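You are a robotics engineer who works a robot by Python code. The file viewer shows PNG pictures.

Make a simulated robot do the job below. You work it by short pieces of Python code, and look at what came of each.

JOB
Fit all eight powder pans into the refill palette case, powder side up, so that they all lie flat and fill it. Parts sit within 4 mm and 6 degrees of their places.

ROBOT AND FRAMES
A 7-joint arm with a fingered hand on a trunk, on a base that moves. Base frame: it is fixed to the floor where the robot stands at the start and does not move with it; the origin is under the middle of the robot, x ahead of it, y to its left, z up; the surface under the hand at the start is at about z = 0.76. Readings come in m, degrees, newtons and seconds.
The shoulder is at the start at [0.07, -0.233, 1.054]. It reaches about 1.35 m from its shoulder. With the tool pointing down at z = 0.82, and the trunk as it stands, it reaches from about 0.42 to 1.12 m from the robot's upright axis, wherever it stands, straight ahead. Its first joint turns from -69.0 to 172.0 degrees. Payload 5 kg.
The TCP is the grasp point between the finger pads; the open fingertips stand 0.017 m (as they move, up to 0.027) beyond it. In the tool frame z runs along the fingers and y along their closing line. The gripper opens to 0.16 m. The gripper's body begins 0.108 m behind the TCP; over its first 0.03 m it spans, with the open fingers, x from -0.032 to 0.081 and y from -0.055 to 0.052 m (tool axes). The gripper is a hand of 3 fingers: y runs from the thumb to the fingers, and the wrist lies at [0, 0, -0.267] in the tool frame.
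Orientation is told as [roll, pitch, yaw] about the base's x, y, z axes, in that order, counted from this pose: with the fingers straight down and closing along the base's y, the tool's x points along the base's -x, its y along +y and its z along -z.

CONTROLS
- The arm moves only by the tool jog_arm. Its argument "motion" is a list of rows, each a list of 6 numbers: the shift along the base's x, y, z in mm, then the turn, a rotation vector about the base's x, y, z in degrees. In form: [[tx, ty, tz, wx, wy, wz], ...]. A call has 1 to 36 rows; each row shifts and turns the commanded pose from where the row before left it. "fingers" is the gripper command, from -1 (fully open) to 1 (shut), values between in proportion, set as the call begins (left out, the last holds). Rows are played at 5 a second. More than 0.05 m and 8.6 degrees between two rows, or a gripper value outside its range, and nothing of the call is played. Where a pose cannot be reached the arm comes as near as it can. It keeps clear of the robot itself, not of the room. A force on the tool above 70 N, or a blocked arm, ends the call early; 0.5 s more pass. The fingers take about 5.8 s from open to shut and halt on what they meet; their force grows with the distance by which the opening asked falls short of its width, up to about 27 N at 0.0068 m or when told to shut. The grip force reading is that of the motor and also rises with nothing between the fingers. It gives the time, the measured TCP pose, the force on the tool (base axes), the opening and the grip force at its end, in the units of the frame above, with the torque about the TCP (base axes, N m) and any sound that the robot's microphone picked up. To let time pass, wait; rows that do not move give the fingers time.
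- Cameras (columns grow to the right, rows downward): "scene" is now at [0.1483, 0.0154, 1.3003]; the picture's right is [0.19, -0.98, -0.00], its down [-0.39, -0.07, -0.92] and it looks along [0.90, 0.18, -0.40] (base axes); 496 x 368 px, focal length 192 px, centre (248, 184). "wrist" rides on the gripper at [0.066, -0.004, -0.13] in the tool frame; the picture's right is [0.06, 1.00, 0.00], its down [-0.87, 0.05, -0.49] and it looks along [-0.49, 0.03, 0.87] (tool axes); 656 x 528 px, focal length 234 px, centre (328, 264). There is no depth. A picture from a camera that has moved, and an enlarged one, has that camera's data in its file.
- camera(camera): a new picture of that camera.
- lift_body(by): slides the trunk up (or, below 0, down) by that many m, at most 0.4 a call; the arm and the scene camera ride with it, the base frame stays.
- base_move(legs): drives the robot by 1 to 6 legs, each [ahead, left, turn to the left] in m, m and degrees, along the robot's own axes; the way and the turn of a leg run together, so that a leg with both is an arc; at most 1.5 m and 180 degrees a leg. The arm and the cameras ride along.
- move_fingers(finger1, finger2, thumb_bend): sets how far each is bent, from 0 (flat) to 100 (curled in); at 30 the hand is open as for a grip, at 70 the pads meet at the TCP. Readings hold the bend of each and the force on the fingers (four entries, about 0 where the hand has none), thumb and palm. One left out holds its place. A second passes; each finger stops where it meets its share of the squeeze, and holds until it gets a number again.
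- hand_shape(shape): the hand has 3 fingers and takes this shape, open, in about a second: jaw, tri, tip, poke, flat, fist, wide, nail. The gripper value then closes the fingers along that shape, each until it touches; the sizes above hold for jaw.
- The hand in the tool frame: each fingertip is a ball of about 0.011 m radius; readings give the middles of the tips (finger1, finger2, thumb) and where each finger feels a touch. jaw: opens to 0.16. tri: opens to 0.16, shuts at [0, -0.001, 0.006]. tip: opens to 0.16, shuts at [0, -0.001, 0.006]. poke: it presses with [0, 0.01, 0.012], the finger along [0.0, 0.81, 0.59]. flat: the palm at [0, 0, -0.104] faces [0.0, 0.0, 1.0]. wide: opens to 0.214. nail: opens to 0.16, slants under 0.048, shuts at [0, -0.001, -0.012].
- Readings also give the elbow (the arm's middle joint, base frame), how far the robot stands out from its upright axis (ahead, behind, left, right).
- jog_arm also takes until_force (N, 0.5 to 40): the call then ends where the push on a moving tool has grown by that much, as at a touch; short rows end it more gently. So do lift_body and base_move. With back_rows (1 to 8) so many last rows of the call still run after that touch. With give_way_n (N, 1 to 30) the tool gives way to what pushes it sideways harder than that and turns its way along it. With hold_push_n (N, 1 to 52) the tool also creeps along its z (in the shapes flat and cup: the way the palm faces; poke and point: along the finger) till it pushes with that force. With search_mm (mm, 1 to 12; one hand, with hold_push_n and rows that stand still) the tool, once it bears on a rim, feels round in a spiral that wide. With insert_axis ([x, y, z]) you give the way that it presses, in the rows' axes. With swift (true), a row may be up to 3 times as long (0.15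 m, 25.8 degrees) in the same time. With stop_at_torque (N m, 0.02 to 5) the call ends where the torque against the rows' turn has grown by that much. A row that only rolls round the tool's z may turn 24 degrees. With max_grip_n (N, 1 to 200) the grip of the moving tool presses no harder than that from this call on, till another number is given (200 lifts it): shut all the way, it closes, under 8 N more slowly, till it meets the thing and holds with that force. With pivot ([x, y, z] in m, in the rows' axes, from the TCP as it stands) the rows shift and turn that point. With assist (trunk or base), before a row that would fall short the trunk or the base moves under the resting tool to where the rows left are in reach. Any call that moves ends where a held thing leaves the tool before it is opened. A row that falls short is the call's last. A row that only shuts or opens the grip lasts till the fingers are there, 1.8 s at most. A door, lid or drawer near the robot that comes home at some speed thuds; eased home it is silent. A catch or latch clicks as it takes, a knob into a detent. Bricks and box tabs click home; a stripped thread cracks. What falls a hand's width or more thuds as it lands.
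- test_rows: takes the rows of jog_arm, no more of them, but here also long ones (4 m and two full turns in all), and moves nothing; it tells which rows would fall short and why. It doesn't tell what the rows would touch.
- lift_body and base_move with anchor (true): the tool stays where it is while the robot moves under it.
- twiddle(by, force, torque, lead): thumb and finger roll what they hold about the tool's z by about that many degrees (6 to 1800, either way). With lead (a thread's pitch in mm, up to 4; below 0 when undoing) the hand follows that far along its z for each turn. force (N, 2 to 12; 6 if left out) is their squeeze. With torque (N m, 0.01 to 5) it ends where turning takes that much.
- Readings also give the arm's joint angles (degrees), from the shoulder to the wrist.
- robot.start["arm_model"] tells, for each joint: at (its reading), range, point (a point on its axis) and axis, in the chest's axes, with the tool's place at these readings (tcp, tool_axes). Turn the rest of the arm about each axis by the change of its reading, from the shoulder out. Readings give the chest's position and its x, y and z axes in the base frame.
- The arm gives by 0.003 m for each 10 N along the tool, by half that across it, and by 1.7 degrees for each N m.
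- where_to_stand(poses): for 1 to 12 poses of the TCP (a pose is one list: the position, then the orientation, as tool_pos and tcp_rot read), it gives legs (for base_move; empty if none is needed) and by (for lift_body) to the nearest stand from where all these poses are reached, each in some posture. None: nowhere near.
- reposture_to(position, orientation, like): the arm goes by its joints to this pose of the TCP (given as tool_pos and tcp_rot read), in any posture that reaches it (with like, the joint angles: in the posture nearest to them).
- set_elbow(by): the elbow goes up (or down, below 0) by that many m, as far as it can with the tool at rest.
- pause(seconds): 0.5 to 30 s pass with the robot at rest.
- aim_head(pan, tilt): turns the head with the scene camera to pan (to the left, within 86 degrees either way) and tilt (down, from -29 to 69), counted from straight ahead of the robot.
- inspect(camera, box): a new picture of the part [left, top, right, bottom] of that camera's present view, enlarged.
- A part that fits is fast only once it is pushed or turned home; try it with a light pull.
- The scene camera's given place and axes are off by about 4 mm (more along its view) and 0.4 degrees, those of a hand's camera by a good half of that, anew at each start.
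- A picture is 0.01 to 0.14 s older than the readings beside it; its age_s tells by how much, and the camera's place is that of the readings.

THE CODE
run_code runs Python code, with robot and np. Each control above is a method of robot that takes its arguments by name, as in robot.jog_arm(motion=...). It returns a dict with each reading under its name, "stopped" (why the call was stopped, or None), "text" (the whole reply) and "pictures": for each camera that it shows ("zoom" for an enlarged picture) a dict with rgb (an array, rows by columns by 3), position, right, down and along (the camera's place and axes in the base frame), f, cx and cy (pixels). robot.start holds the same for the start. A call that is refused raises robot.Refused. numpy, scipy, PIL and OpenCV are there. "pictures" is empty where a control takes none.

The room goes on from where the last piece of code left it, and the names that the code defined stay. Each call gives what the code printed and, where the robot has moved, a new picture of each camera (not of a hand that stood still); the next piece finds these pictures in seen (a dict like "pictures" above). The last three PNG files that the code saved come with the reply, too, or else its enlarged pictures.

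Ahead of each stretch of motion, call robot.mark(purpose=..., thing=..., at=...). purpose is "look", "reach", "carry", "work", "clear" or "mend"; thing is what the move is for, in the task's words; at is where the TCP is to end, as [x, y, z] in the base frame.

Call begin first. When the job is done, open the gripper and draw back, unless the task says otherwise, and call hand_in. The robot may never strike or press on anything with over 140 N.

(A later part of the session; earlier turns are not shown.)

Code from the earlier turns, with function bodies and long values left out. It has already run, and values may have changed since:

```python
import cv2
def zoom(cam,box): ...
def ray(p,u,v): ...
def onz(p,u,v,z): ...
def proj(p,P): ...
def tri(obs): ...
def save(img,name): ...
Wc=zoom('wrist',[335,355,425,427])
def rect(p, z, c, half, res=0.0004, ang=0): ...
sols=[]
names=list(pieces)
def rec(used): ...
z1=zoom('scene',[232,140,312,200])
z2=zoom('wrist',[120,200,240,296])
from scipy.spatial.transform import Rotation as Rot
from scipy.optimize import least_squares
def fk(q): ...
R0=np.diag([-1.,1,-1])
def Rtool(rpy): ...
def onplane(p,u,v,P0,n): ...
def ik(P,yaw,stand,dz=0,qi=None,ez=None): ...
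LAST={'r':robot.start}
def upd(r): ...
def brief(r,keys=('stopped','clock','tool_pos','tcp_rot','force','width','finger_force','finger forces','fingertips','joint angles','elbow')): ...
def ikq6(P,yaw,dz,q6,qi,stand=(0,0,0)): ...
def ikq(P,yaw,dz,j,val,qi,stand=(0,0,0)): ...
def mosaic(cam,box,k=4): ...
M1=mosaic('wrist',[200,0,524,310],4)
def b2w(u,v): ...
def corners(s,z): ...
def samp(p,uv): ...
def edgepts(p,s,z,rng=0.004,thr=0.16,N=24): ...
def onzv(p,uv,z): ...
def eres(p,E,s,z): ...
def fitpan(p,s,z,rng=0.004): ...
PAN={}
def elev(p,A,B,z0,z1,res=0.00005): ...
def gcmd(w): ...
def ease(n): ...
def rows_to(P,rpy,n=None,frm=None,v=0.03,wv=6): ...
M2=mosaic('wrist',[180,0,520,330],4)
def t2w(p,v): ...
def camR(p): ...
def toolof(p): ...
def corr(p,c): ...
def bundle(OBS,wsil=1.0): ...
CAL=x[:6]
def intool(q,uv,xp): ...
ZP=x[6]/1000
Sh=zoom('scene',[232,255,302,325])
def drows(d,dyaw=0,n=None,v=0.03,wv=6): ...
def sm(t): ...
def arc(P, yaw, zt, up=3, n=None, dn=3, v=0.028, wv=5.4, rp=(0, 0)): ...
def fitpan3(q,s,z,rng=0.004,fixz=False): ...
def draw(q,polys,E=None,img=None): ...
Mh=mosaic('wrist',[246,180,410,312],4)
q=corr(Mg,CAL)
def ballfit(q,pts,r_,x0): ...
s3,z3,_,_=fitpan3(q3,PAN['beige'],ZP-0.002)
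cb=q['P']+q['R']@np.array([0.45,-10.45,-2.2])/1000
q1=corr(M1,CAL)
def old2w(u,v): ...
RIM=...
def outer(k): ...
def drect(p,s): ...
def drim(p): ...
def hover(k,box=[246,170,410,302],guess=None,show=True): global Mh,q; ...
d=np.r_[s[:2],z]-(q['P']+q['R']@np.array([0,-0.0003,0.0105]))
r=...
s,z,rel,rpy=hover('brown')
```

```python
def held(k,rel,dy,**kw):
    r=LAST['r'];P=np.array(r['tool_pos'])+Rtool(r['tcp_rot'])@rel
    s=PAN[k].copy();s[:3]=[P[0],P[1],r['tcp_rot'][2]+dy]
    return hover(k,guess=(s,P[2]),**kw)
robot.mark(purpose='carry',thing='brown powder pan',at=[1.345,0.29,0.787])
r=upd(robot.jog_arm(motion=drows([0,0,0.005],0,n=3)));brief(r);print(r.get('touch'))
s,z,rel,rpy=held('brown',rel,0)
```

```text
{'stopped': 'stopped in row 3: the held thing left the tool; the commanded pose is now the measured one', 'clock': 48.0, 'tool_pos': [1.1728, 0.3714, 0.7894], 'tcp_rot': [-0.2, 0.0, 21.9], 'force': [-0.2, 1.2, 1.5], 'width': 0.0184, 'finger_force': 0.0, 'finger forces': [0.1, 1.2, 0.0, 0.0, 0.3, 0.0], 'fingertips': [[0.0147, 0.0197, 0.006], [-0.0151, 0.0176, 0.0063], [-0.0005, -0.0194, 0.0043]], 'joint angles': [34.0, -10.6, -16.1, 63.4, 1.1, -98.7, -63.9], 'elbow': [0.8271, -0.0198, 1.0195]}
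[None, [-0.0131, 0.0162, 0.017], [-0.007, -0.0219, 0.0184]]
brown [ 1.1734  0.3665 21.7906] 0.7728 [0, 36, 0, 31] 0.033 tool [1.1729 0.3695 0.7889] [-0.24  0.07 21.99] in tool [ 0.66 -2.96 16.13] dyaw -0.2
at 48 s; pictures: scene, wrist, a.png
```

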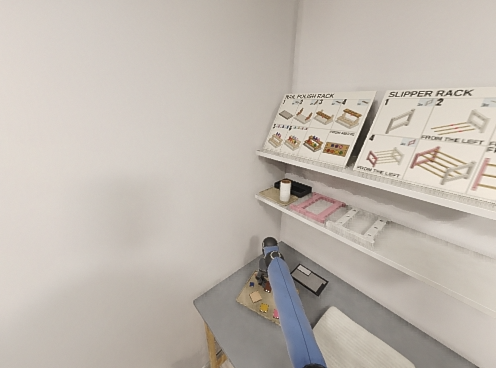

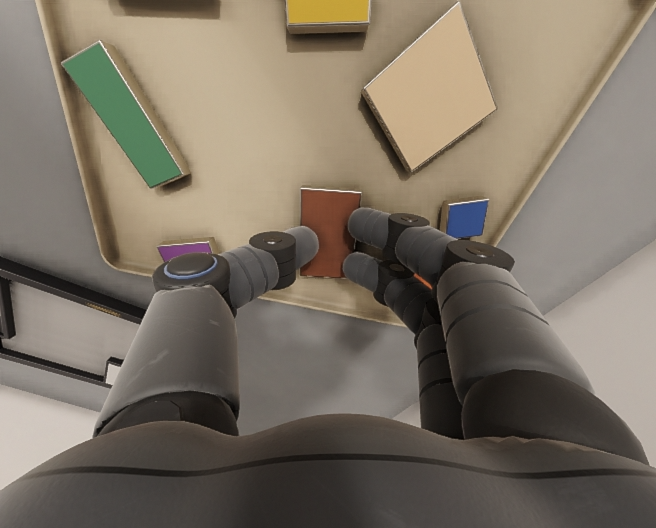

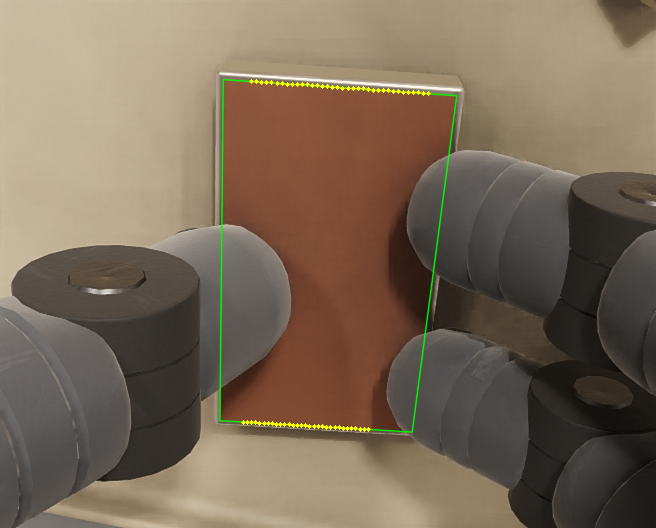

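```python
qz2=corr(z2,CAL);qz3=corr(z3,CAL)
tipT=qz2['P']+qz2['R']@np.array([-0.0001,-0.0919,0.0045]);print(proj(z1,tipT),proj(qz2,tipT))
im=cv2.resize(z1['rgb'][200:300,360:450],None,fx=9,fy=9,interpolation=cv2.INTER_CUBIC)
im2=cv2.resize(z1['rgb'][190:290,50:140],None,fx=9,fy=9,interpolation=cv2.INTER_CUBIC)
save(np.hstack([im,im2]),'a.png')
Mj=mosaic('wrist',[250,200,400,300],6)
save(Mj['rgb'],'b.png')
Sh=zoom('scene',[240,255,300,300]);save(cv2.resize(Sh['rgb'][90:290,80:300],None,fx=4,fy=4,interpolation=cv2.INTER_CUBIC),'c.png')
```

```text
Traceback (most recent call last):
  File "code32", line 2, in <module>
    qz2=corr(z2,CAL);qz3=corr(z3,CAL)
                         ~~~~^^^^^^^^
  File "code21", line 11, in corr
    P,R=toolof(p);Rc=R@Rot.from_rotvec(np.radians(c[3:6])).as_matrix()@RCT
        ~~~~~~^^^
  File "code21", line 9, in toolof
    R=camR(p)@RCT.T;return np.array(p['position'])-R@PCT,R
      ~~~~^^^
  File "code21", line 7, in camR
    def camR(p): return np.array([p['right'],p['down'],p['along']]).T
                                  ~^^^^^^^^^
IndexError: invalid index to scalar variable.
at 48 s; pictures: none, as the robot has not moved
```

```python
tipT=qz2['P']+qz2['R']@np.array([-0.0001,-0.0919,0.0045]);print(proj(z1,tipT),proj(qz2,tipT),z1['f'])
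im=cv2.resize(z1['rgb'][200:300,360:450],None,fx=9,fy=9,interpolation=cv2.INTER_CUBIC)
im2=cv2.resize(z1['rgb'][190:290,50:140],None,fx=9,fy=9,interpolation=cv2.INTER_CUBIC)
save(np.hstack([im,im2]),'a.png')
Mj=mosaic('wrist',[250,200,400,300],6)
save(255*(Mj['rgb']/255.)**0.7,'b.png')
Sh=zoom('scene',[240,255,300,300]);save(cv2.resize(Sh['rgb'][90:290,80:300],None,fx=4,fy=4,interpolation=cv2.INTER_CUBIC),'c.png')
```

```text
[412.1172 266.5691] [358.7703 212.8635] 1178.1
at 48 s; pictures: a.png, b.png, c.png
```

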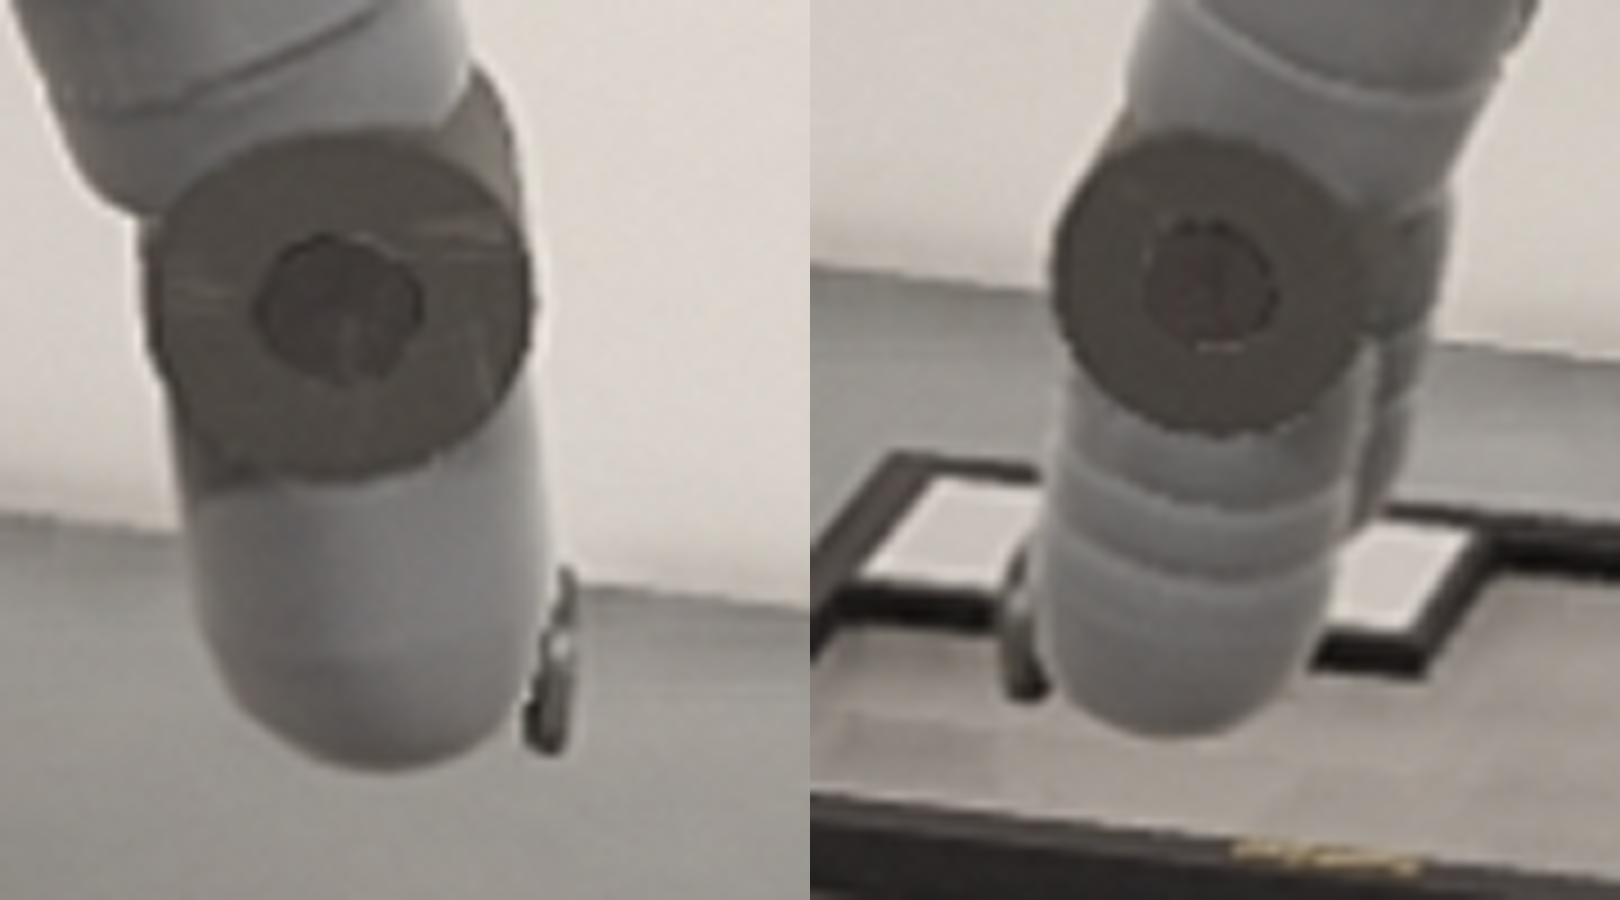

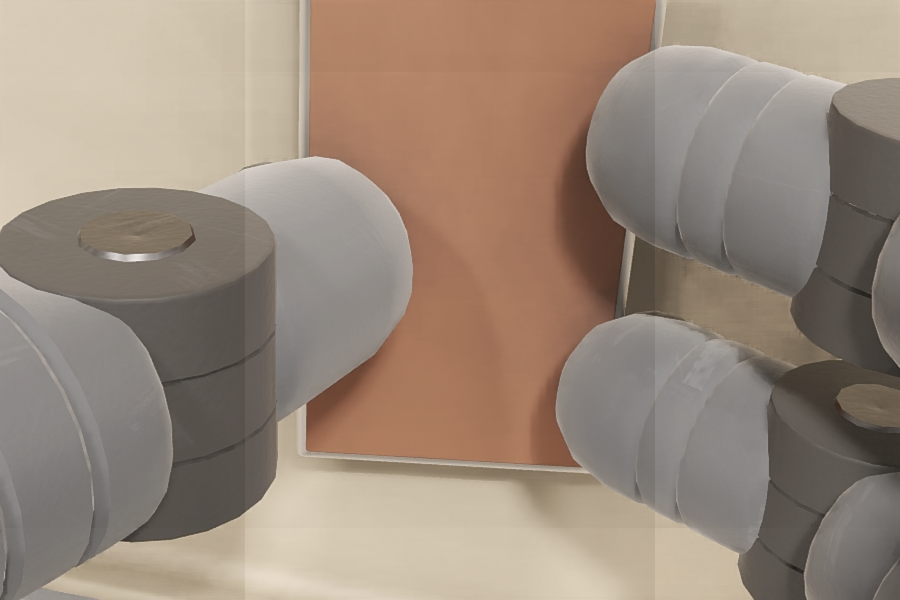

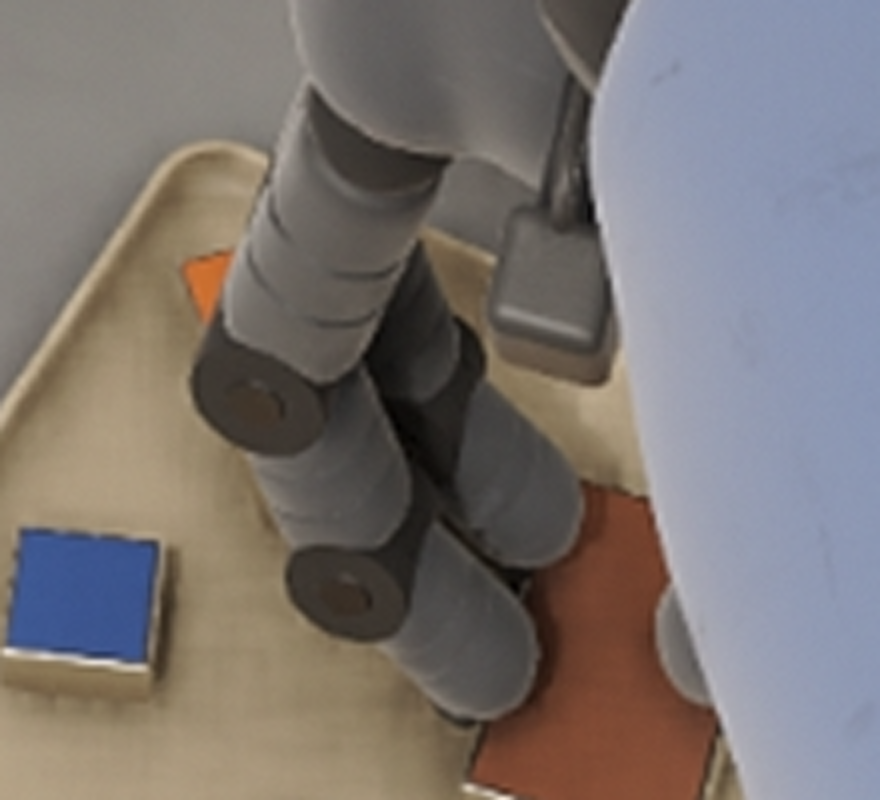

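```python
PAN['brown']=s
robot.mark(purpose='mend',thing='brown powder pan (pad grip slid off)',at=[float(s[0]),float(s[1]),0.783])
r=upd(robot.jog_arm(motion=drows([0,0,0.012],0,n=2),fingers=gcmd(0.06),max_grip_n=200));brief(r)
r=upd(robot.hand_shape(shape='nail'));brief(r)
rows=rows_to([s[0]+0.0003,s[1]+0.002,0.799],[0,0,s[2]],n=1)
r=upd(robot.jog_arm(motion=(np.array(rows)/19).tolist()*19,fingers=gcmd(0.036)));brief(r)
s,z,rel,rpy=hover('brown',box=[246,160,410,292])
```

```text
{'stopped': None, 'clock': 48.8, 'tool_pos': [1.1732, 0.3716, 0.8006], 'tcp_rot': [-0.2, 0.0, 21.9], 'force': [-0.5, 0.2, -0.6], 'width': 0.0599, 'finger_force': 0.0, 'finger forces': [0.1, 0.1, 0.0, 0.1, 0.1, 0.0], 'fingertips': [[0.0153, 0.0402, 0.0061], [-0.0152, 0.0412, 0.0056], [-0.0002, -0.042, 0.0054]], 'joint angles': [34.2, -10.7, -16.0, 64.4, 1.0, -99.8, -63.8], 'elbow': [0.8299, -0.0203, 1.0203]}
{'stopped': None, 'clock': 49.7, 'tool_pos': [1.1731, 0.3716, 0.8005], 'tcp_rot': [-0.2, 0.0, 21.9], 'force': [-0.7, -0.3, 0.0], 'width': 0.1587, 'finger_force': 0.1, 'finger forces': [0.1, 0.0, 0.1, 0.1, 0.0, 0.0], 'fingertips': [[0.0154, 0.0879, 0.0067], [-0.0143, 0.0882, 0.0074], [-0.0003, -0.09, 0.0054]], 'joint angles': [34.2, -10.7, -16.0, 64.4, 1.0, -99.8, -63.8], 'elbow': [0.8299, -0.0203, 1.0203]}
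{'stopped': None, 'clock': 56.4, 'tool_pos': [1.1728, 0.3676, 0.7989], 'tcp_rot': [-0.2, 0.0, 21.9], 'force': [-1.0, 0.9, 0.3], 'width': 0.037, 'finger_force': 0.1, 'finger forces': [0.0, 0.2, 0.0, 0.0, 0.0, 0.1], 'fingertips': [[0.0149, 0.0288, -0.012], [-0.0146, 0.028, -0.0117], [0.0003, -0.0298, -0.0131]], 'joint angles': [33.8, -10.4, -15.9, 64.8, 0.8, -99.9, -63.9], 'elbow': [0.8282, -0.0242, 1.0168]}
brown [ 1.1734  0.3655 21.7949] 0.7722 [23, 36, 35, 36] 0.037 tool [1.173  0.365  0.7978] [-0.33  0.06 22.04] in tool [-0.58  0.52 25.63] dyaw -0.24
at 56 s; pictures: scene, wrist, a.png
```

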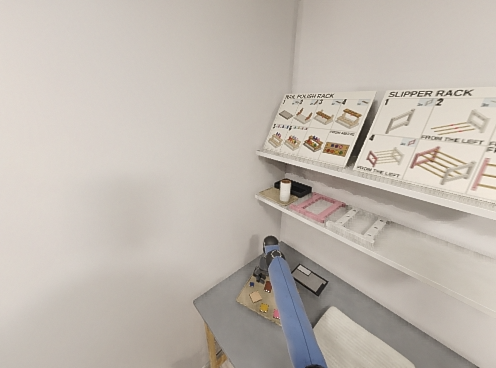

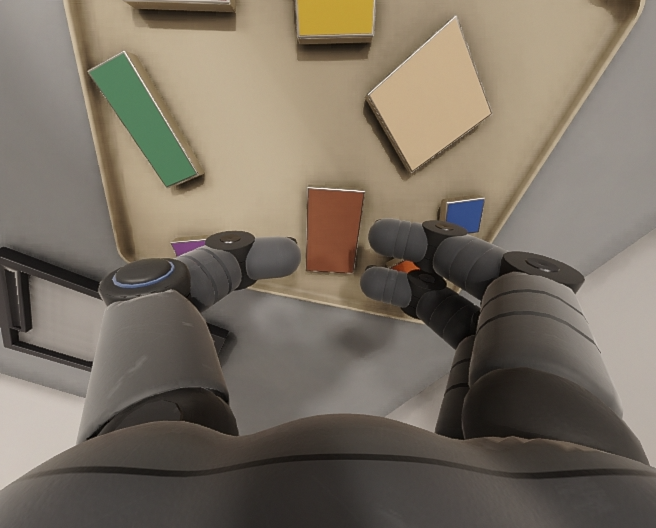

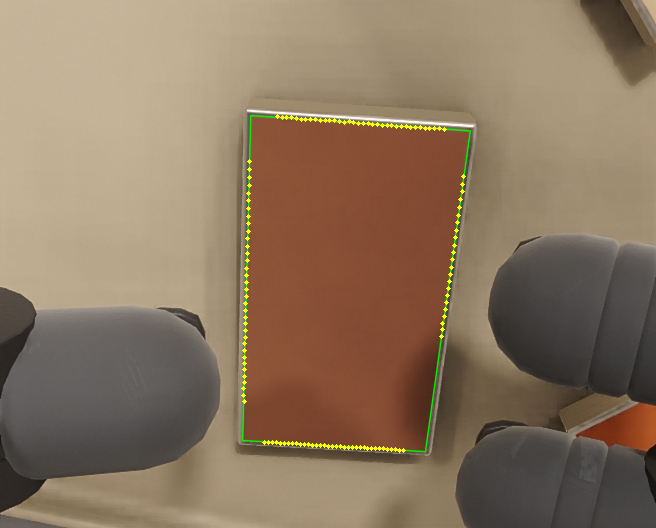

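```python
PAN['brown']=s
d=np.r_[s[:2],z]-(q['P']+q['R']@np.array([0,-0.0004,-0.006]));print(d)
robot.mark(purpose='reach',thing='brown powder pan',at=(q['P']+d).tolist())
r=upd(robot.jog_arm(motion=drows(d,-0.2,n=6)));brief(r);print(r.get('touch'))
s,z,rel,rpy=hover('brown')
if max(r['finger forces'])<0.6 and abs(rel[2]+0.006)<0.0012:
    r=upd(robot.jog_arm(motion=[[0]*6],fingers=1,max_grip_n=5));print(r['text'])
    s,z,rel,rpy=hover('brown')
```

```text
[ 0.0002  0.0009 -0.0316]
{'stopped': None, 'clock': 57.8, 'tool_pos': [1.1721, 0.3673, 0.7685], 'tcp_rot': [-0.2, 0.0, 21.7], 'force': [-0.6, -0.5, -0.2], 'width': 0.037, 'finger_force': 0.2, 'finger forces': [0.0, 0.0, 0.0, 0.0, 0.1, 0.0], 'fingertips': [[0.0149, 0.0288, -0.012], [-0.0146, 0.028, -0.0117], [0.0003, -0.0298, -0.0131]], 'joint angles': [33.3, -10.4, -15.9, 62.1, 0.7, -96.6, -63.5], 'elbow': [0.8269, -0.0243, 1.0141]}
None
brown [ 1.1724  0.3667 21.7889] 0.7716 [26, 36, 30, 36] 0.048 tool [1.171  0.3663 0.7661] [-0.03 -0.04 21.69] in tool [-1.47 -0.13 -5.47] dyaw 0.1
clock: 58.8
tool_pos: [1.1723, 0.3662, 0.7687]
tcp_rot: [-0.1, -0.1, 21.8]
force: [0.4, 0.7, 1.6]
mean force: [-0.08, 0.2, 1.41]
wrist_torque: [0.05, 0.0, 0.0]
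width: 0.03
finger_force: 5.0
shape: nail
bend: [68.0, 68.0, 52.0]
finger forces: [1.9, 2.3, 0.0, 0.1, 3.2, 0.0]
fingertips: [[0.0144, 0.0247, -0.012], [-0.0146, 0.0248, -0.0119], [-0.0001, -0.0282, -0.0126]]
touch: [[0.0154, 0.0173, -0.0038], [-0.014, 0.0178, -0.0038], [-0.0022, -0.02, -0.0019]]
joint angles: [33.3, -10.4, -15.8, 62.2, 0.6, -96.6, -63.5]
elbow: [0.8269, -0.0243, 1.0141]
joints allow a turn about the tool's z of: [140.0, -200.0]
trunk travel left (down, up): [-0.845, 0.095]
robot x, y, heading: [0.413, -0.1218, 30.0]
stands out: [0.95, 0.28, 0.28, 0.315]
chest position: [0.4215, -0.1176, 1.4542]
chest axes: [[0.8668, 0.4986, -0.0044], [-0.4986, 0.8668, 0.0012], [0.0044, 0.0012, 1.0]]
head pan, tilt: [10.9, 23.1]
brown [ 1.1729  0.3652 21.4474] 0.7711 [0, 36, 20, 36] 0.04 tool [1.1713 0.3654 0.7666] [ 0.12  0.02 21.74] in tool [-1.38 -0.74 -4.5 ] dyaw -0.29
at 59 s; pictures: scene, wrist, a.png
```

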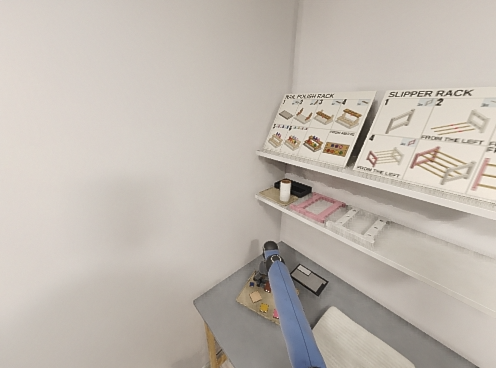

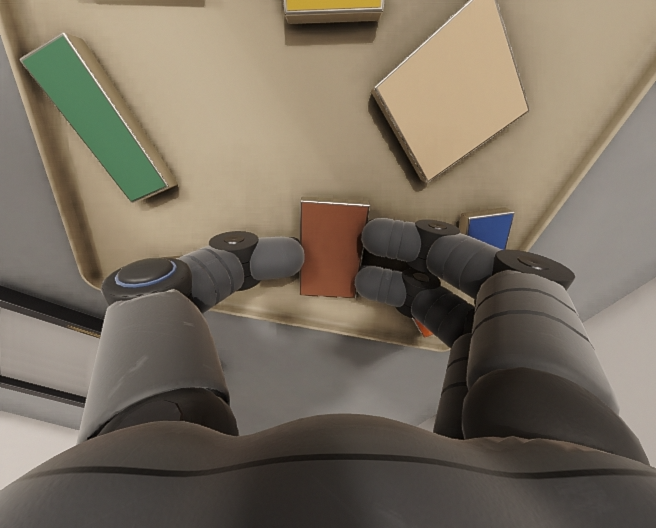

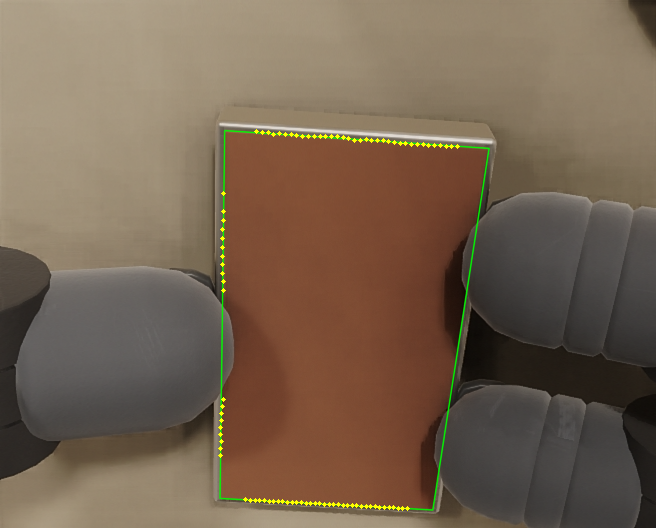

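```python
robot.mark(purpose='carry',thing='brown powder pan',at=[1.345,0.29,0.772])
r=upd(robot.jog_arm(motion=drows([0,0,0.006],0,n=3)));brief(r);print(r.get('touch'))
s,z,rel,rpy=held('brown',rel,0)
```

```text
{'stopped': None, 'clock': 59.8, 'tool_pos': [1.1736, 0.3672, 0.7724], 'tcp_rot': [-0.1, 0.0, 21.7], 'force': [0.2, 0.5, -0.2], 'width': 0.0293, 'finger_force': 5.0, 'finger forces': [2.0, 2.0, 0.0, 0.0, 3.9, 0.0], 'fingertips': [[0.0144, 0.0247, -0.012], [-0.0146, 0.0248, -0.0119], [-0.0001, -0.0282, -0.0126]], 'joint angles': [33.5, -10.5, -15.9, 62.4, 0.6, -97.1, -63.4], 'elbow': [0.8274, -0.0247, 1.0172]}
[[0.0162, 0.0188, -0.0022], [-0.0146, 0.0182, -0.0015], [-0.0001, -0.0198, -0.0024]]
brown [ 1.1733  0.3679 21.6075] 0.7774 [0, 36, 22, 36] 0.042 tool [1.1717 0.3681 0.7735] [ 0.    0.   21.56] in tool [-1.35 -0.82 -3.86] dyaw 0.05
at 60 s; pictures: scene, wrist, a.png
```

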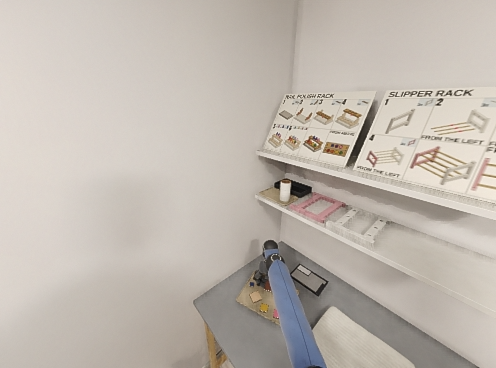

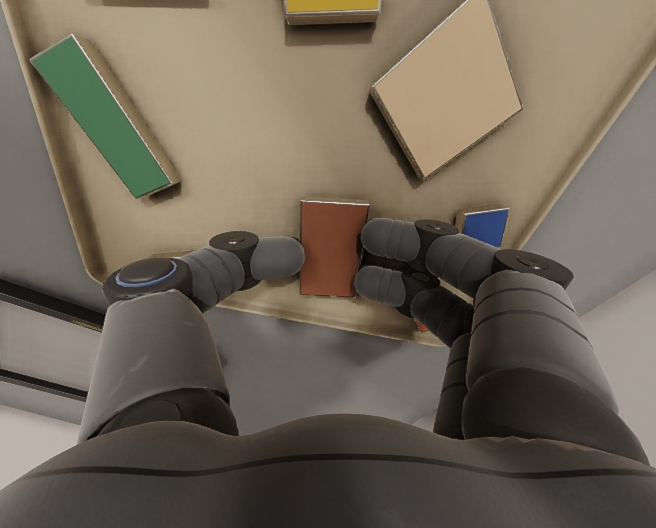

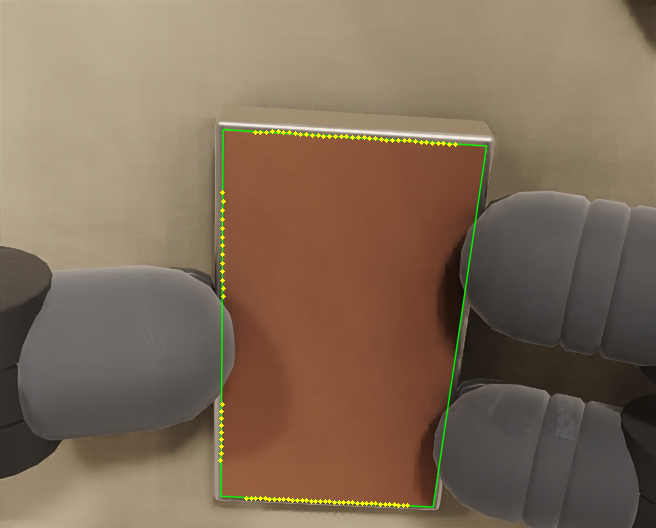

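```python
qc=corr(Wc,CAL)
print(tri([(qc,598,199),(q1,265,1187)]))
OC=np.array([onz(qc,*a,0.770) for a in [(112,156),(598,199),(506,379),(58,344)]]);print(OC,np.linalg.norm(OC-np.roll(OC,-1,0),axis=1))
e=(OC[1]-OC[0])+(OC[2]-OC[3]);CASE=np.array([*OC.mean(0)[:2],np.degrees(np.arctan2(e[1],e[0]))-90,0.770]);print(CASE)
SOL=sols[0][0]
def c2w(a,b,cs=None,dz=0):
    # a: mm toward the far side, b: mm to the left, from the middle of the case
    cs=CASE if cs is None else cs;t=np.radians(cs[2])
    return np.array([cs[0]+(a*np.cos(t)-b*np.sin(t))/1000,cs[1]+(a*np.sin(t)+b*np.cos(t))/1000,cs[3]+dz/1000])
def w2c(P,cs=None):
    cs=CASE if cs is None else cs;t=np.radians(cs[2]);d=(np.asarray(P)[...,:2]-cs[:2])*1000
    return np.stack([d[...,0]*np.cos(t)+d[...,1]*np.sin(t),-d[...,0]*np.sin(t)+d[...,1]*np.cos(t)],-1)
SLOT={k:((4-(r_+h/2))*13,(6.5-(c_+w/2))*13,h*13,w*13) for k,(c_,r_,w,h) in SOL.items()};print(SLOT)
T=c2w(*SLOT['brown'][:2]);yaw=CASE[2];P=T-Rtool([0,0,yaw])@rel;P[2]=0.783;print(P)
rows=arc(P,yaw,0.795,up=3,dn=3,v=0.02)
t=robot.test_rows(motion=rows);print(t['text'])
```

```text
(array([1.3045, 0.3198, 0.7767]), [array([ 3.8, -4.6]), array([-5.9,  2.8])])
[[1.3037 0.1384 0.77  ]
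 [1.3171 0.3238 0.77  ]
 [1.4382 0.3163 0.77  ]
 [1.4257 0.1299 0.77  ]] [0.1859 0.1213 0.1868 0.1223]
[ 1.3712  0.2271 -3.998   0.77  ]
{'pink': (26.0, -13.0, 52, 39), 'orange': (39.0, -58.5, 26, 52), 'purple': (13.0, -52.0, 26, 39), 'brown': (-19.5, 65.0, 65, 39), 'yellow': (-6.5, 26.0, 39, 39), 'blue': (-13.0, -6.5, 26, 26), 'beige': (-26.0, -45.5, 52, 52), 'green': (-39.0, 13.0, 26, 65)}
[1.355  0.2942 0.783 ]
every row is in reach
fingertips at the last pose, as now bent (base frame): [[1.342, 0.321, 0.796], [1.372, 0.319, 0.796], [1.353, 0.267, 0.797]]
at 60 s; pictures: scene, wrist
```

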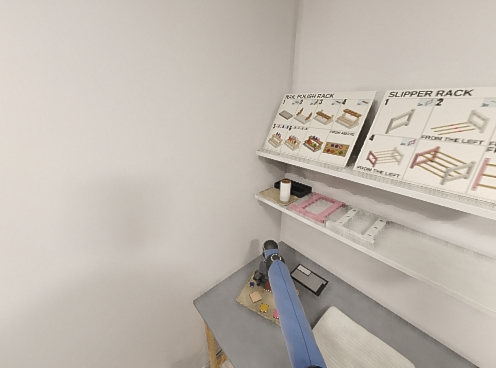

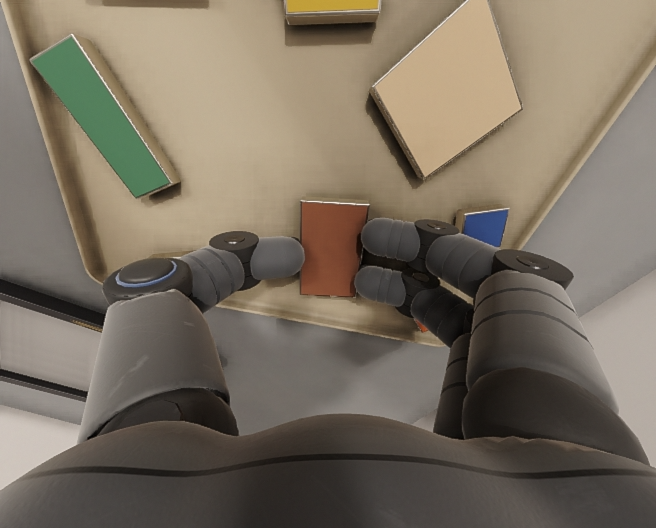

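```python
P=np.array([1.351,0.293,0.788])
robot.mark(purpose='carry',thing='brown powder pan',at=[1.351,0.293,0.771])
r=upd(robot.jog_arm(motion=arc(P,yaw,0.797,up=3,dn=3,v=0.02)));brief(r);print(r.get('touch'),r['chest position'])
s,z,rel,rpy=held('brown',rel,0,box=[0,60,480,400])
Mc1=Mh
save(cv2.resize(Mc1['rgb'],None,fx=.75,fy=.75,interpolation=cv2.INTER_AREA),'a.png')
save(rect(q,0.772,CASE[:2],(0.08,0.12),0.0002,-4),'b.png')
```

```text
{'stopped': None, 'clock': 62.8, 'tool_pos': [1.3523, 0.2935, 0.7891], 'tcp_rot': [-0.1, 0.0, -4.1], 'force': [-0.2, 0.2, -1.0], 'width': 0.0293, 'finger_force': 5.3, 'finger forces': [1.9, 2.0, 0.0, 0.0, 3.8, 0.0], 'fingertips': [[0.0144, 0.0247, -0.012], [-0.0146, 0.0248, -0.0119], [-0.0001, -0.0282, -0.0126]], 'joint angles': [46.0, -5.9, -6.1, 44.2, 6.6, -90.4, -54.3], 'elbow': [0.9342, -0.0187, 1.094]}
[[0.0161, 0.0186, -0.0023], [-0.015, 0.0181, -0.0017], [-0.0002, -0.0203, -0.0024]] [0.4234, -0.1182, 1.4539]
brown [ 1.3509  0.29   -3.7099] 0.7919 [17, 36, 0, 36] 0.044 tool [1.3496 0.2911 0.788 ] [-0.22  0.05 -4.01] in tool [-1.36 -1.04 -3.9 ] dyaw 0.3
at 63 s; pictures: scene, wrist, a.png, b.png
```

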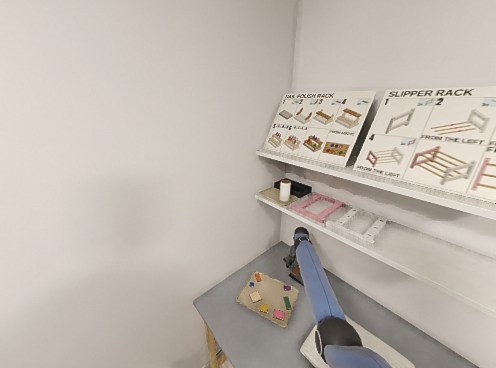

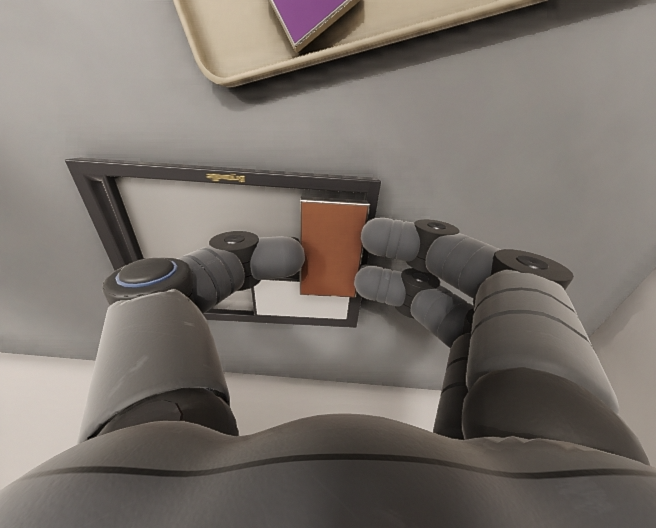

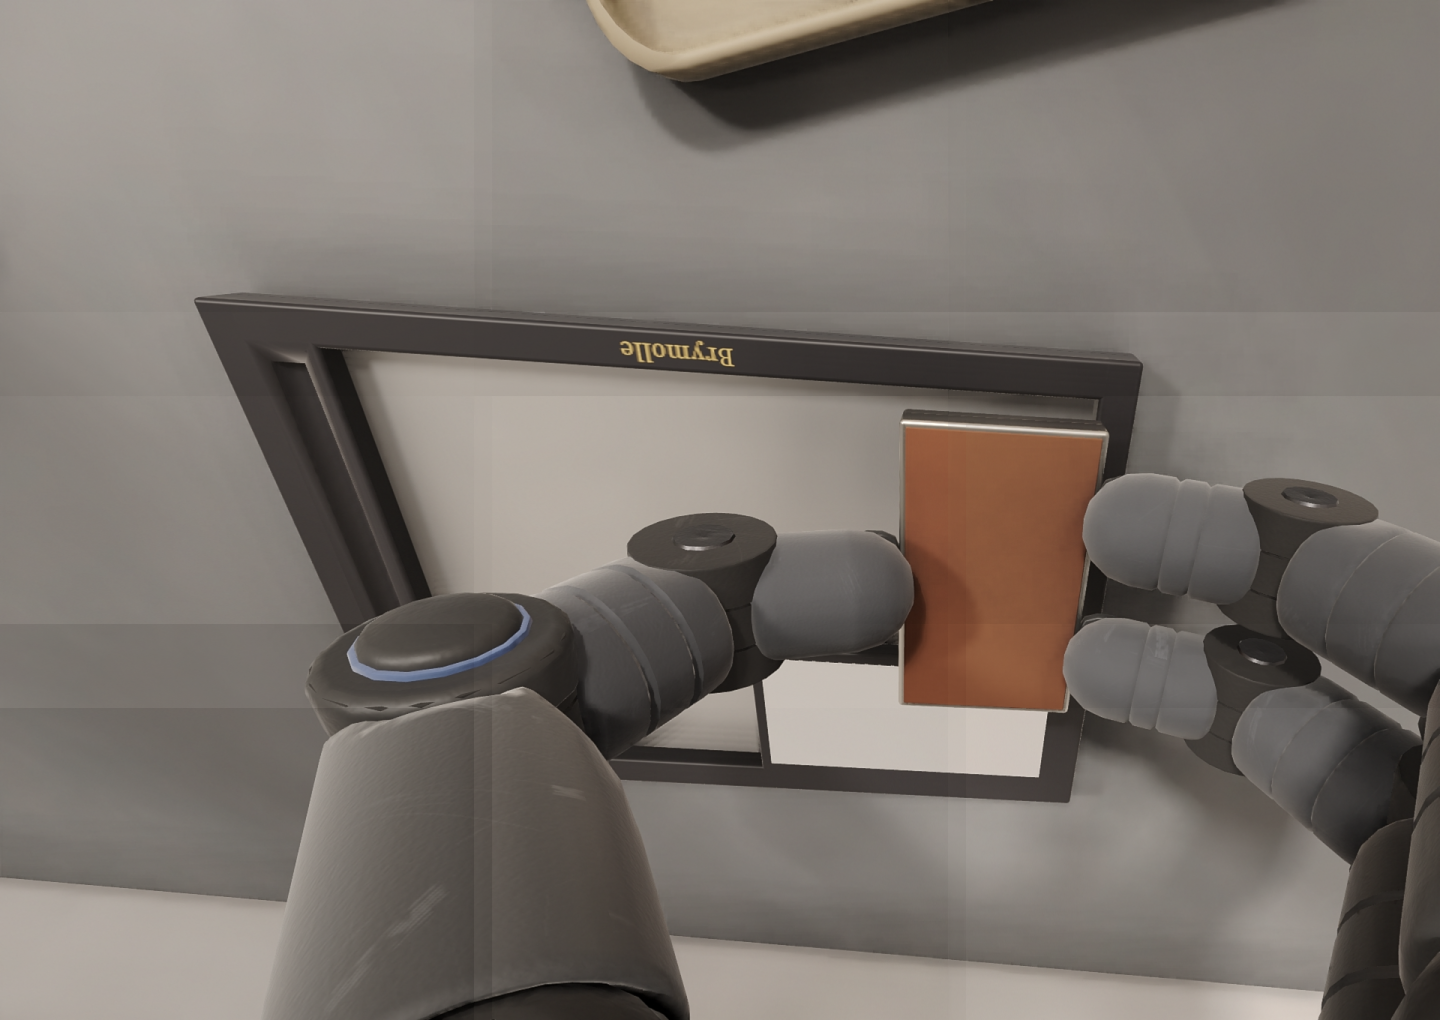

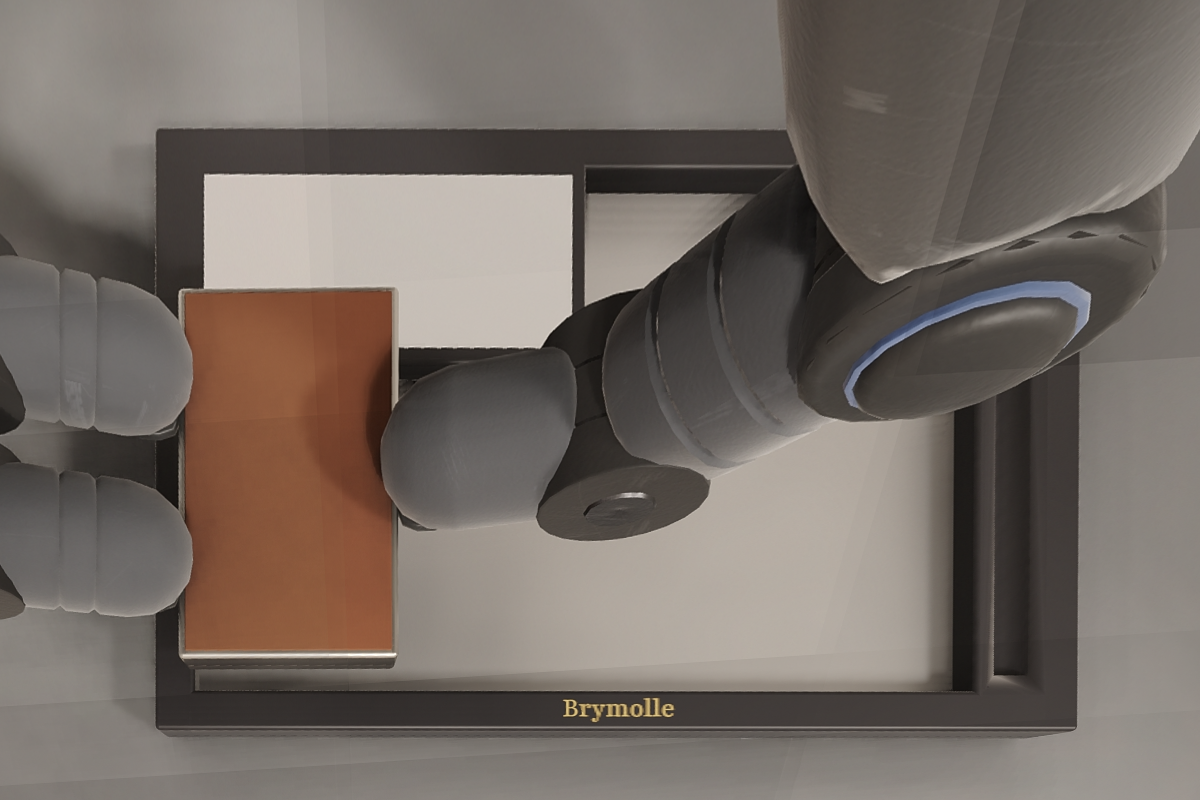

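```python
# model lines of the case: name -> (axis of the constant coordinate, value, from, to, side on which it is light, kind)
CL={'oF':['a',60.4,-90,90,1,'w'],'oN':['a',-60.4,-90,90,-1,'w'],'oL':['b',92.7,-58,58,1,'w'],'oR':['b',-92.7,-58,58,-1,'w'],
'iF':['a',52.9,-82,4,-1,'i'],'iN':['a',-52.9,-69,82,1,'i'],'iL':['b',85.4,-50,10,-1,'i'],'iR':['b',-85.4,28,50,1,'i'],
'sL':['b',-71.7,-50,24,1,'i'],'sF':['a',26,-83,-73,1,'i'],'bN':['a',13,9,82,-1,'i'],'bR':['b',6.6,15,50,-1,'i'],
'mF':['a',51,11,81,-1,'m'],'mN':['a',16.3,11,81,1,'m'],'mL':['b',83.2,18,49,-1,'m'],'mR':['b',9.2,18,49,1,'m']}
def c2wv(a,b,cs,dz=0):
    t=np.radians(cs[2]);a,b=np.broadcast_arrays(a,b)
    return np.stack([cs[0]+(a*np.cos(t)-b*np.sin(t))/1000,cs[1]+(a*np.sin(t)+b*np.cos(t))/1000,np.full(a.shape,cs[3]+dz/1000)],-1)
DEP={'i':6.0,'w':10.0}
def caseedges(q,cs,rng=3.0,kinds='wim',low=True):
    cam=w2c(q['position'],cs);out={};H,Wd=q['rgb'].shape[:2]
    for k,(ax,val,t0,t1,sg,kind) in CL.items():
        if kind not in kinds: continue
        facing=kind!='m' and (cam[0 if ax=='a' else 1]-val)*sg>0
        if facing and (not low or kind=='w'): continue
        dz=-DEP[kind] if facing else 0
        ts=np.arange(t0,t1,1.5)[:,None];ds=np.arange(-rng,rng,0.04)[None,:]
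        P=c2wv(val+sg*ds,ts,cs,dz) if ax=='a' else c2wv(ts,val+sg*ds,cs,dz)
        uv=proj(q,P);I=samp(q,uv).mean(-1)
        from scipy.ndimage import gaussian_filter1d
        g=gaussian_filter1d(I,4,axis=1,order=1,mode='nearest');j=g.argmax(1);i=np.arange(len(j))
        ok=(j>15)&(j<I.shape[1]-16)&(uv[...,0].min(1)>2)&(uv[...,0].max(1)<Wd-2)&(uv[...,1].min(1)>2)&(uv[...,1].max(1)<H-2)
        jj=np.clip(j,15,I.shape[1]-16);hi=I[i,jj+15];lo=I[i,jj-15];ok&=hi>1.35*lo+5
        dd=np.c_[ts[:,0],ds[0,j]][ok];pts=uv[i,j][ok]
        if len(dd)<8: continue
        best=np.zeros(len(dd),bool)
        for a in range(0,len(dd),2):
            for m in np.linspace(-.015,.015,15):
                o=abs(dd[:,1]-dd[a,1]-m*(dd[:,0]-dd[a,0]))<0.15
                if o.sum()>best.sum(): best=o
        if best.sum()>=8: out[k]=(pts[best],facing)
    return out
def cres(q,E,cs,vals=None,dep=None):
    o=[]
    for k,(pts,facing) in E.items():
        v=CL[k][1] if vals is None else vals[k]
        ab=w2c(onzv(q,pts,cs[3]-((DEP['i'] if dep is None else dep)/1000 if facing else 0)),cs)
        o.append(ab[:,0 if CL[k][0]=='a' else 1]-v)
    return np.concatenate(o) if o else np.zeros(0)
U=np.array([1000,1000,1,1000.])
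def fitcase(q,cs,rng=4.0,wz=0.3,**kw):
    cs=np.array(cs);c0=cs.copy()
    for it in range(3):
        E=caseedges(q,cs,rng if it==0 else 2.0,**kw)
        o=least_squares(lambda v:np.r_[cres(q,E,v/U),(v-c0*U)*[.02,.02,.05,wz]],cs*U,loss='soft_l1' if it==0 else 'cauchy',f_scale=.3);cs=o.x/U
    return cs,E
CASE=np.array([1.3660,0.2240,-4.1,0.771]);VW=[]
for p in (Mc1,Wc,M2):
    qq=corr(p,CAL);cs,E=fitcase(qq,CASE,wz=20);print(cs,{k:(len(v[0]),round(float(cres(qq,{k:v},cs).mean()),2)) for k,v in E.items()});VW.append((qq,E))
keys=[k for k in CL if any(k in E for _,E in VW[:2])]
def f(v):
    vals=dict(zip(keys,v[5:]));o=[cres(qq,E,v[:4]/U,vals,v[4]) for qq,E in VW[:2]]
    return np.r_[np.concatenate(o),[(vals[k]-CL[k][1])*.3 for k in keys]]
o=least_squares(f,np.r_[CASE*U,6,[CL[k][1] for k in keys]],loss='cauchy',f_scale=.3);print(o.x[:5],dict(zip(keys,o.x[5:].round(2))))
qq,E=VW[0];save(draw(qq,[],[v[0] for v in E.values()])[300:1150,200:1700],'a.png')
```

```text
[ 1.3656  0.2236 -4.0954  0.7711] {'oF': (82, -0.12), 'oL': (31, 0.19), 'oR': (49, -0.07), 'iF': (24, -0.1), 'iN': (85, 0.08), 'sL': (39, -1.15), 'bR': (15, 0.09), 'mF': (47, 0.12), 'mN': (20, -0.04), 'mL': (14, 0.1), 'mR': (17, -0.07)}
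[ 1.3637  0.2262 -3.7434  0.773 ] {'oL': (74, -0.05), 'iN': (8, -0.42), 'iL': (33, -0.08), 'sL': (49, -0.06), 'bR': (21, 0.71), 'mN': (31, 0.07), 'mL': (19, 0.3), 'mR': (19, 0.66)}
[ 1.366  0.224 -4.1    0.771] {}
[1364.7507  224.1156   -4.1191  772.1446    2.6861] {'oF': np.float64(60.12), 'oL': np.float64(92.29), 'oR': np.float64(-92.11), 'iF': np.float64(49.77), 'iN': np.float64(-52.14), 'iL': np.float64(85.28), 'sL': np.float64(-69.51), 'bR': np.float64(6.75), 'mF': np.float64(51.03), 'mN': np.float64(16.33), 'mL': np.float64(82.73), 'mR': np.float64(9.09)}
at 63 s; pictures: a.png
```

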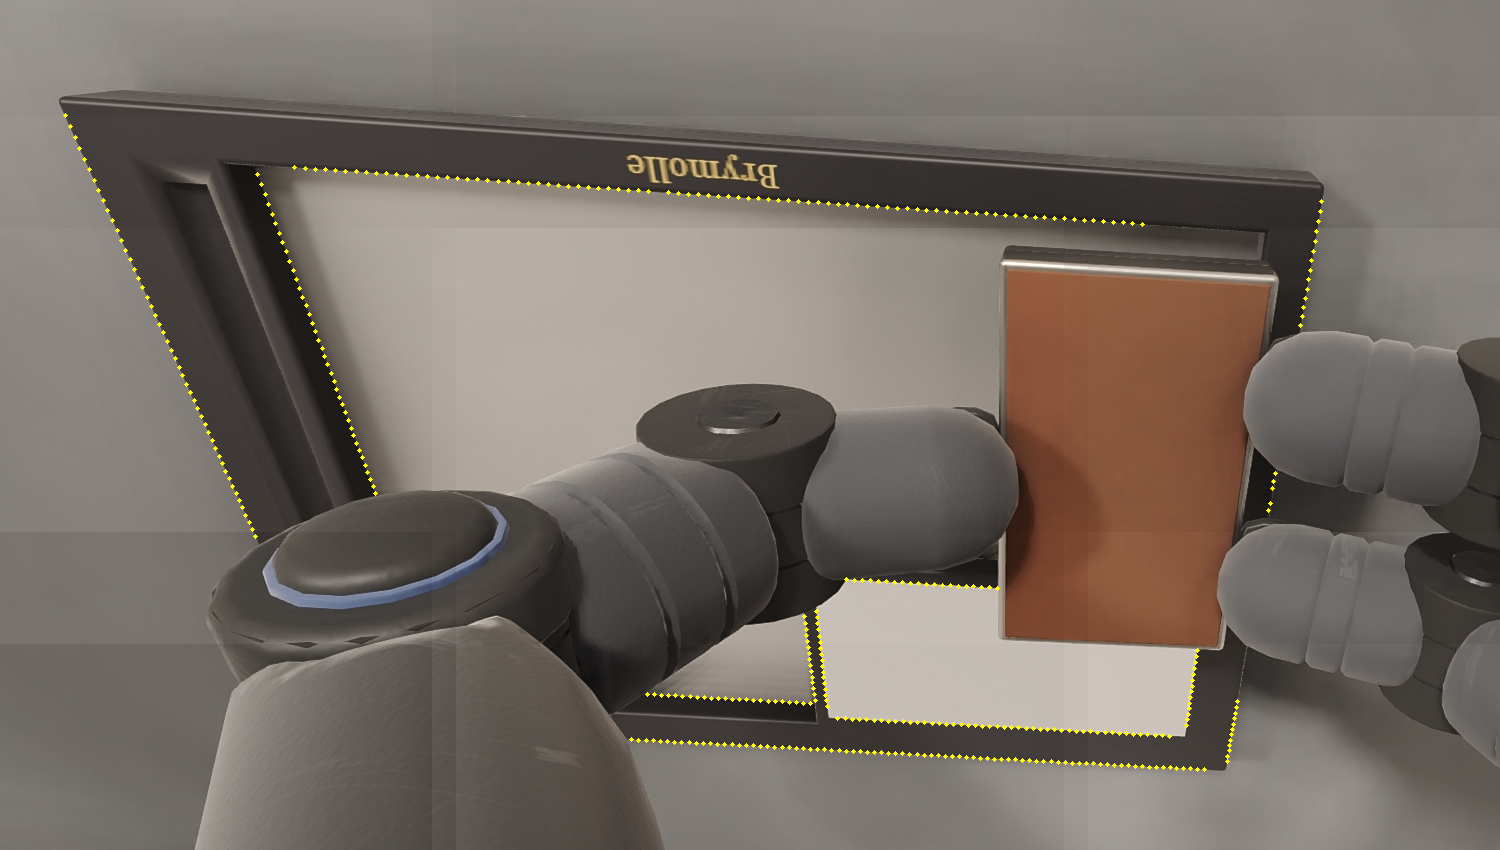

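```python
CL['sL'][1]=-72.1;DEP['i']=5.2;CL['iF'][1]=52.1;CL['bR'][1]=7.0
CASE=np.array([1.3656,0.2236,-4.1,0.7712])
def aim(k,off=(0,0),box=[20,90,560,370],new=True,ang=0):
    global s,z,rel,rpy,cs,EC
    if new: s,z,rel,rpy=held(k,rel,ang,box=box,show=False)
    cs,EC=fitcase(q,CASE,rng=3.0,wz=0.5)
    ab=w2c(s[:2],cs);tg=np.array(SLOT[k][:2])+off;da=(cs[2]-s[2]+45)%90-45
    print('case',cs,{a:(len(v[0]),round(float(cres(q,{a:v},cs).mean()),2)) for a,v in EC.items()})
    print('pan-target (far,left) mm',(ab-tg).round(2),'turn needed',round(da,2),'pan top over wall',round((z-cs[3])*1000,2))
    pl=[(corners(s,z),(0,255,0))]
    im=draw(q,pl,[v[0] for v in EC.values()]);u,v=proj(q,np.r_[s[:2],z]).astype(int)
    save(im[max(0,v-400):v+400,max(0,u-650):u+650],'a.png')
    return c2w(*tg,cs)[:2]-s[:2],da,z-cs[3]
d,da,h=aim('brown',(0,0.5),new=False)
r=upd(robot.jog_arm(motion=drows([*d,0.0105-h],da,n=3)));brief(r)
d,da,h=aim('brown',(0,0.5))
```

```text
case [ 1.3656  0.2236 -4.1212  0.7711] {'oF': (82, -0.14), 'oL': (31, 0.21), 'oR': (49, -0.05), 'iF': (23, -0.01), 'iN': (85, 0.08), 'sL': (39, -0.04), 'bR': (15, -0.27), 'mF': (47, 0.1), 'mN': (20, -0.05), 'mL': (14, 0.13), 'mR': (17, -0.04)}
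pan-target (far,left) mm [ 0.05 -0.31] turn needed -0.41 pan top over wall 20.85
{'stopped': None, 'clock': 63.7, 'tool_pos': [1.3511, 0.2949, 0.779], 'tcp_rot': [-0.1, 0.1, -4.5], 'force': [0.1, -0.1, 0.4], 'width': 0.0293, 'finger_force': 5.3, 'finger forces': [2.0, 2.0, 0.0, 0.1, 3.9, 0.0], 'fingertips': [[0.0144, 0.0247, -0.012], [-0.0146, 0.0248, -0.0119], [-0.0001, -0.0282, -0.0126]], 'joint angles': [46.3, -6.0, -5.9, 42.6, 6.7, -89.1, -53.9], 'elbow': [0.9312, -0.0203, 1.0956]}
brown [ 1.35    0.2924 -4.0511] 0.7819 [15, 36, 0, 36] 0.045 tool [1.3486 0.2935 0.7781] [-0.2   0.18 -4.41] in tool [-1.41 -1.   -3.76] dyaw 0.36
case [ 1.3642  0.2253 -4.008   0.7709] {'oF': (77, -0.19), 'oL': (36, 0.2), 'oR': (50, -0.06), 'iF': (24, -0.09), 'iN': (74, 0.1), 'sL': (36, -0.02), 'bN': (18, 0.23), 'bR': (18, -0.25), 'mF': (47, 0.1), 'mN': (23, -0.04), 'mL': (18, 0.11), 'mR': (21, -0.03)}
pan-target (far,left) mm [0.63 0.51] turn needed 0.04 pan top over wall 10.97
at 64 s; pictures: scene, wrist, a.png
```

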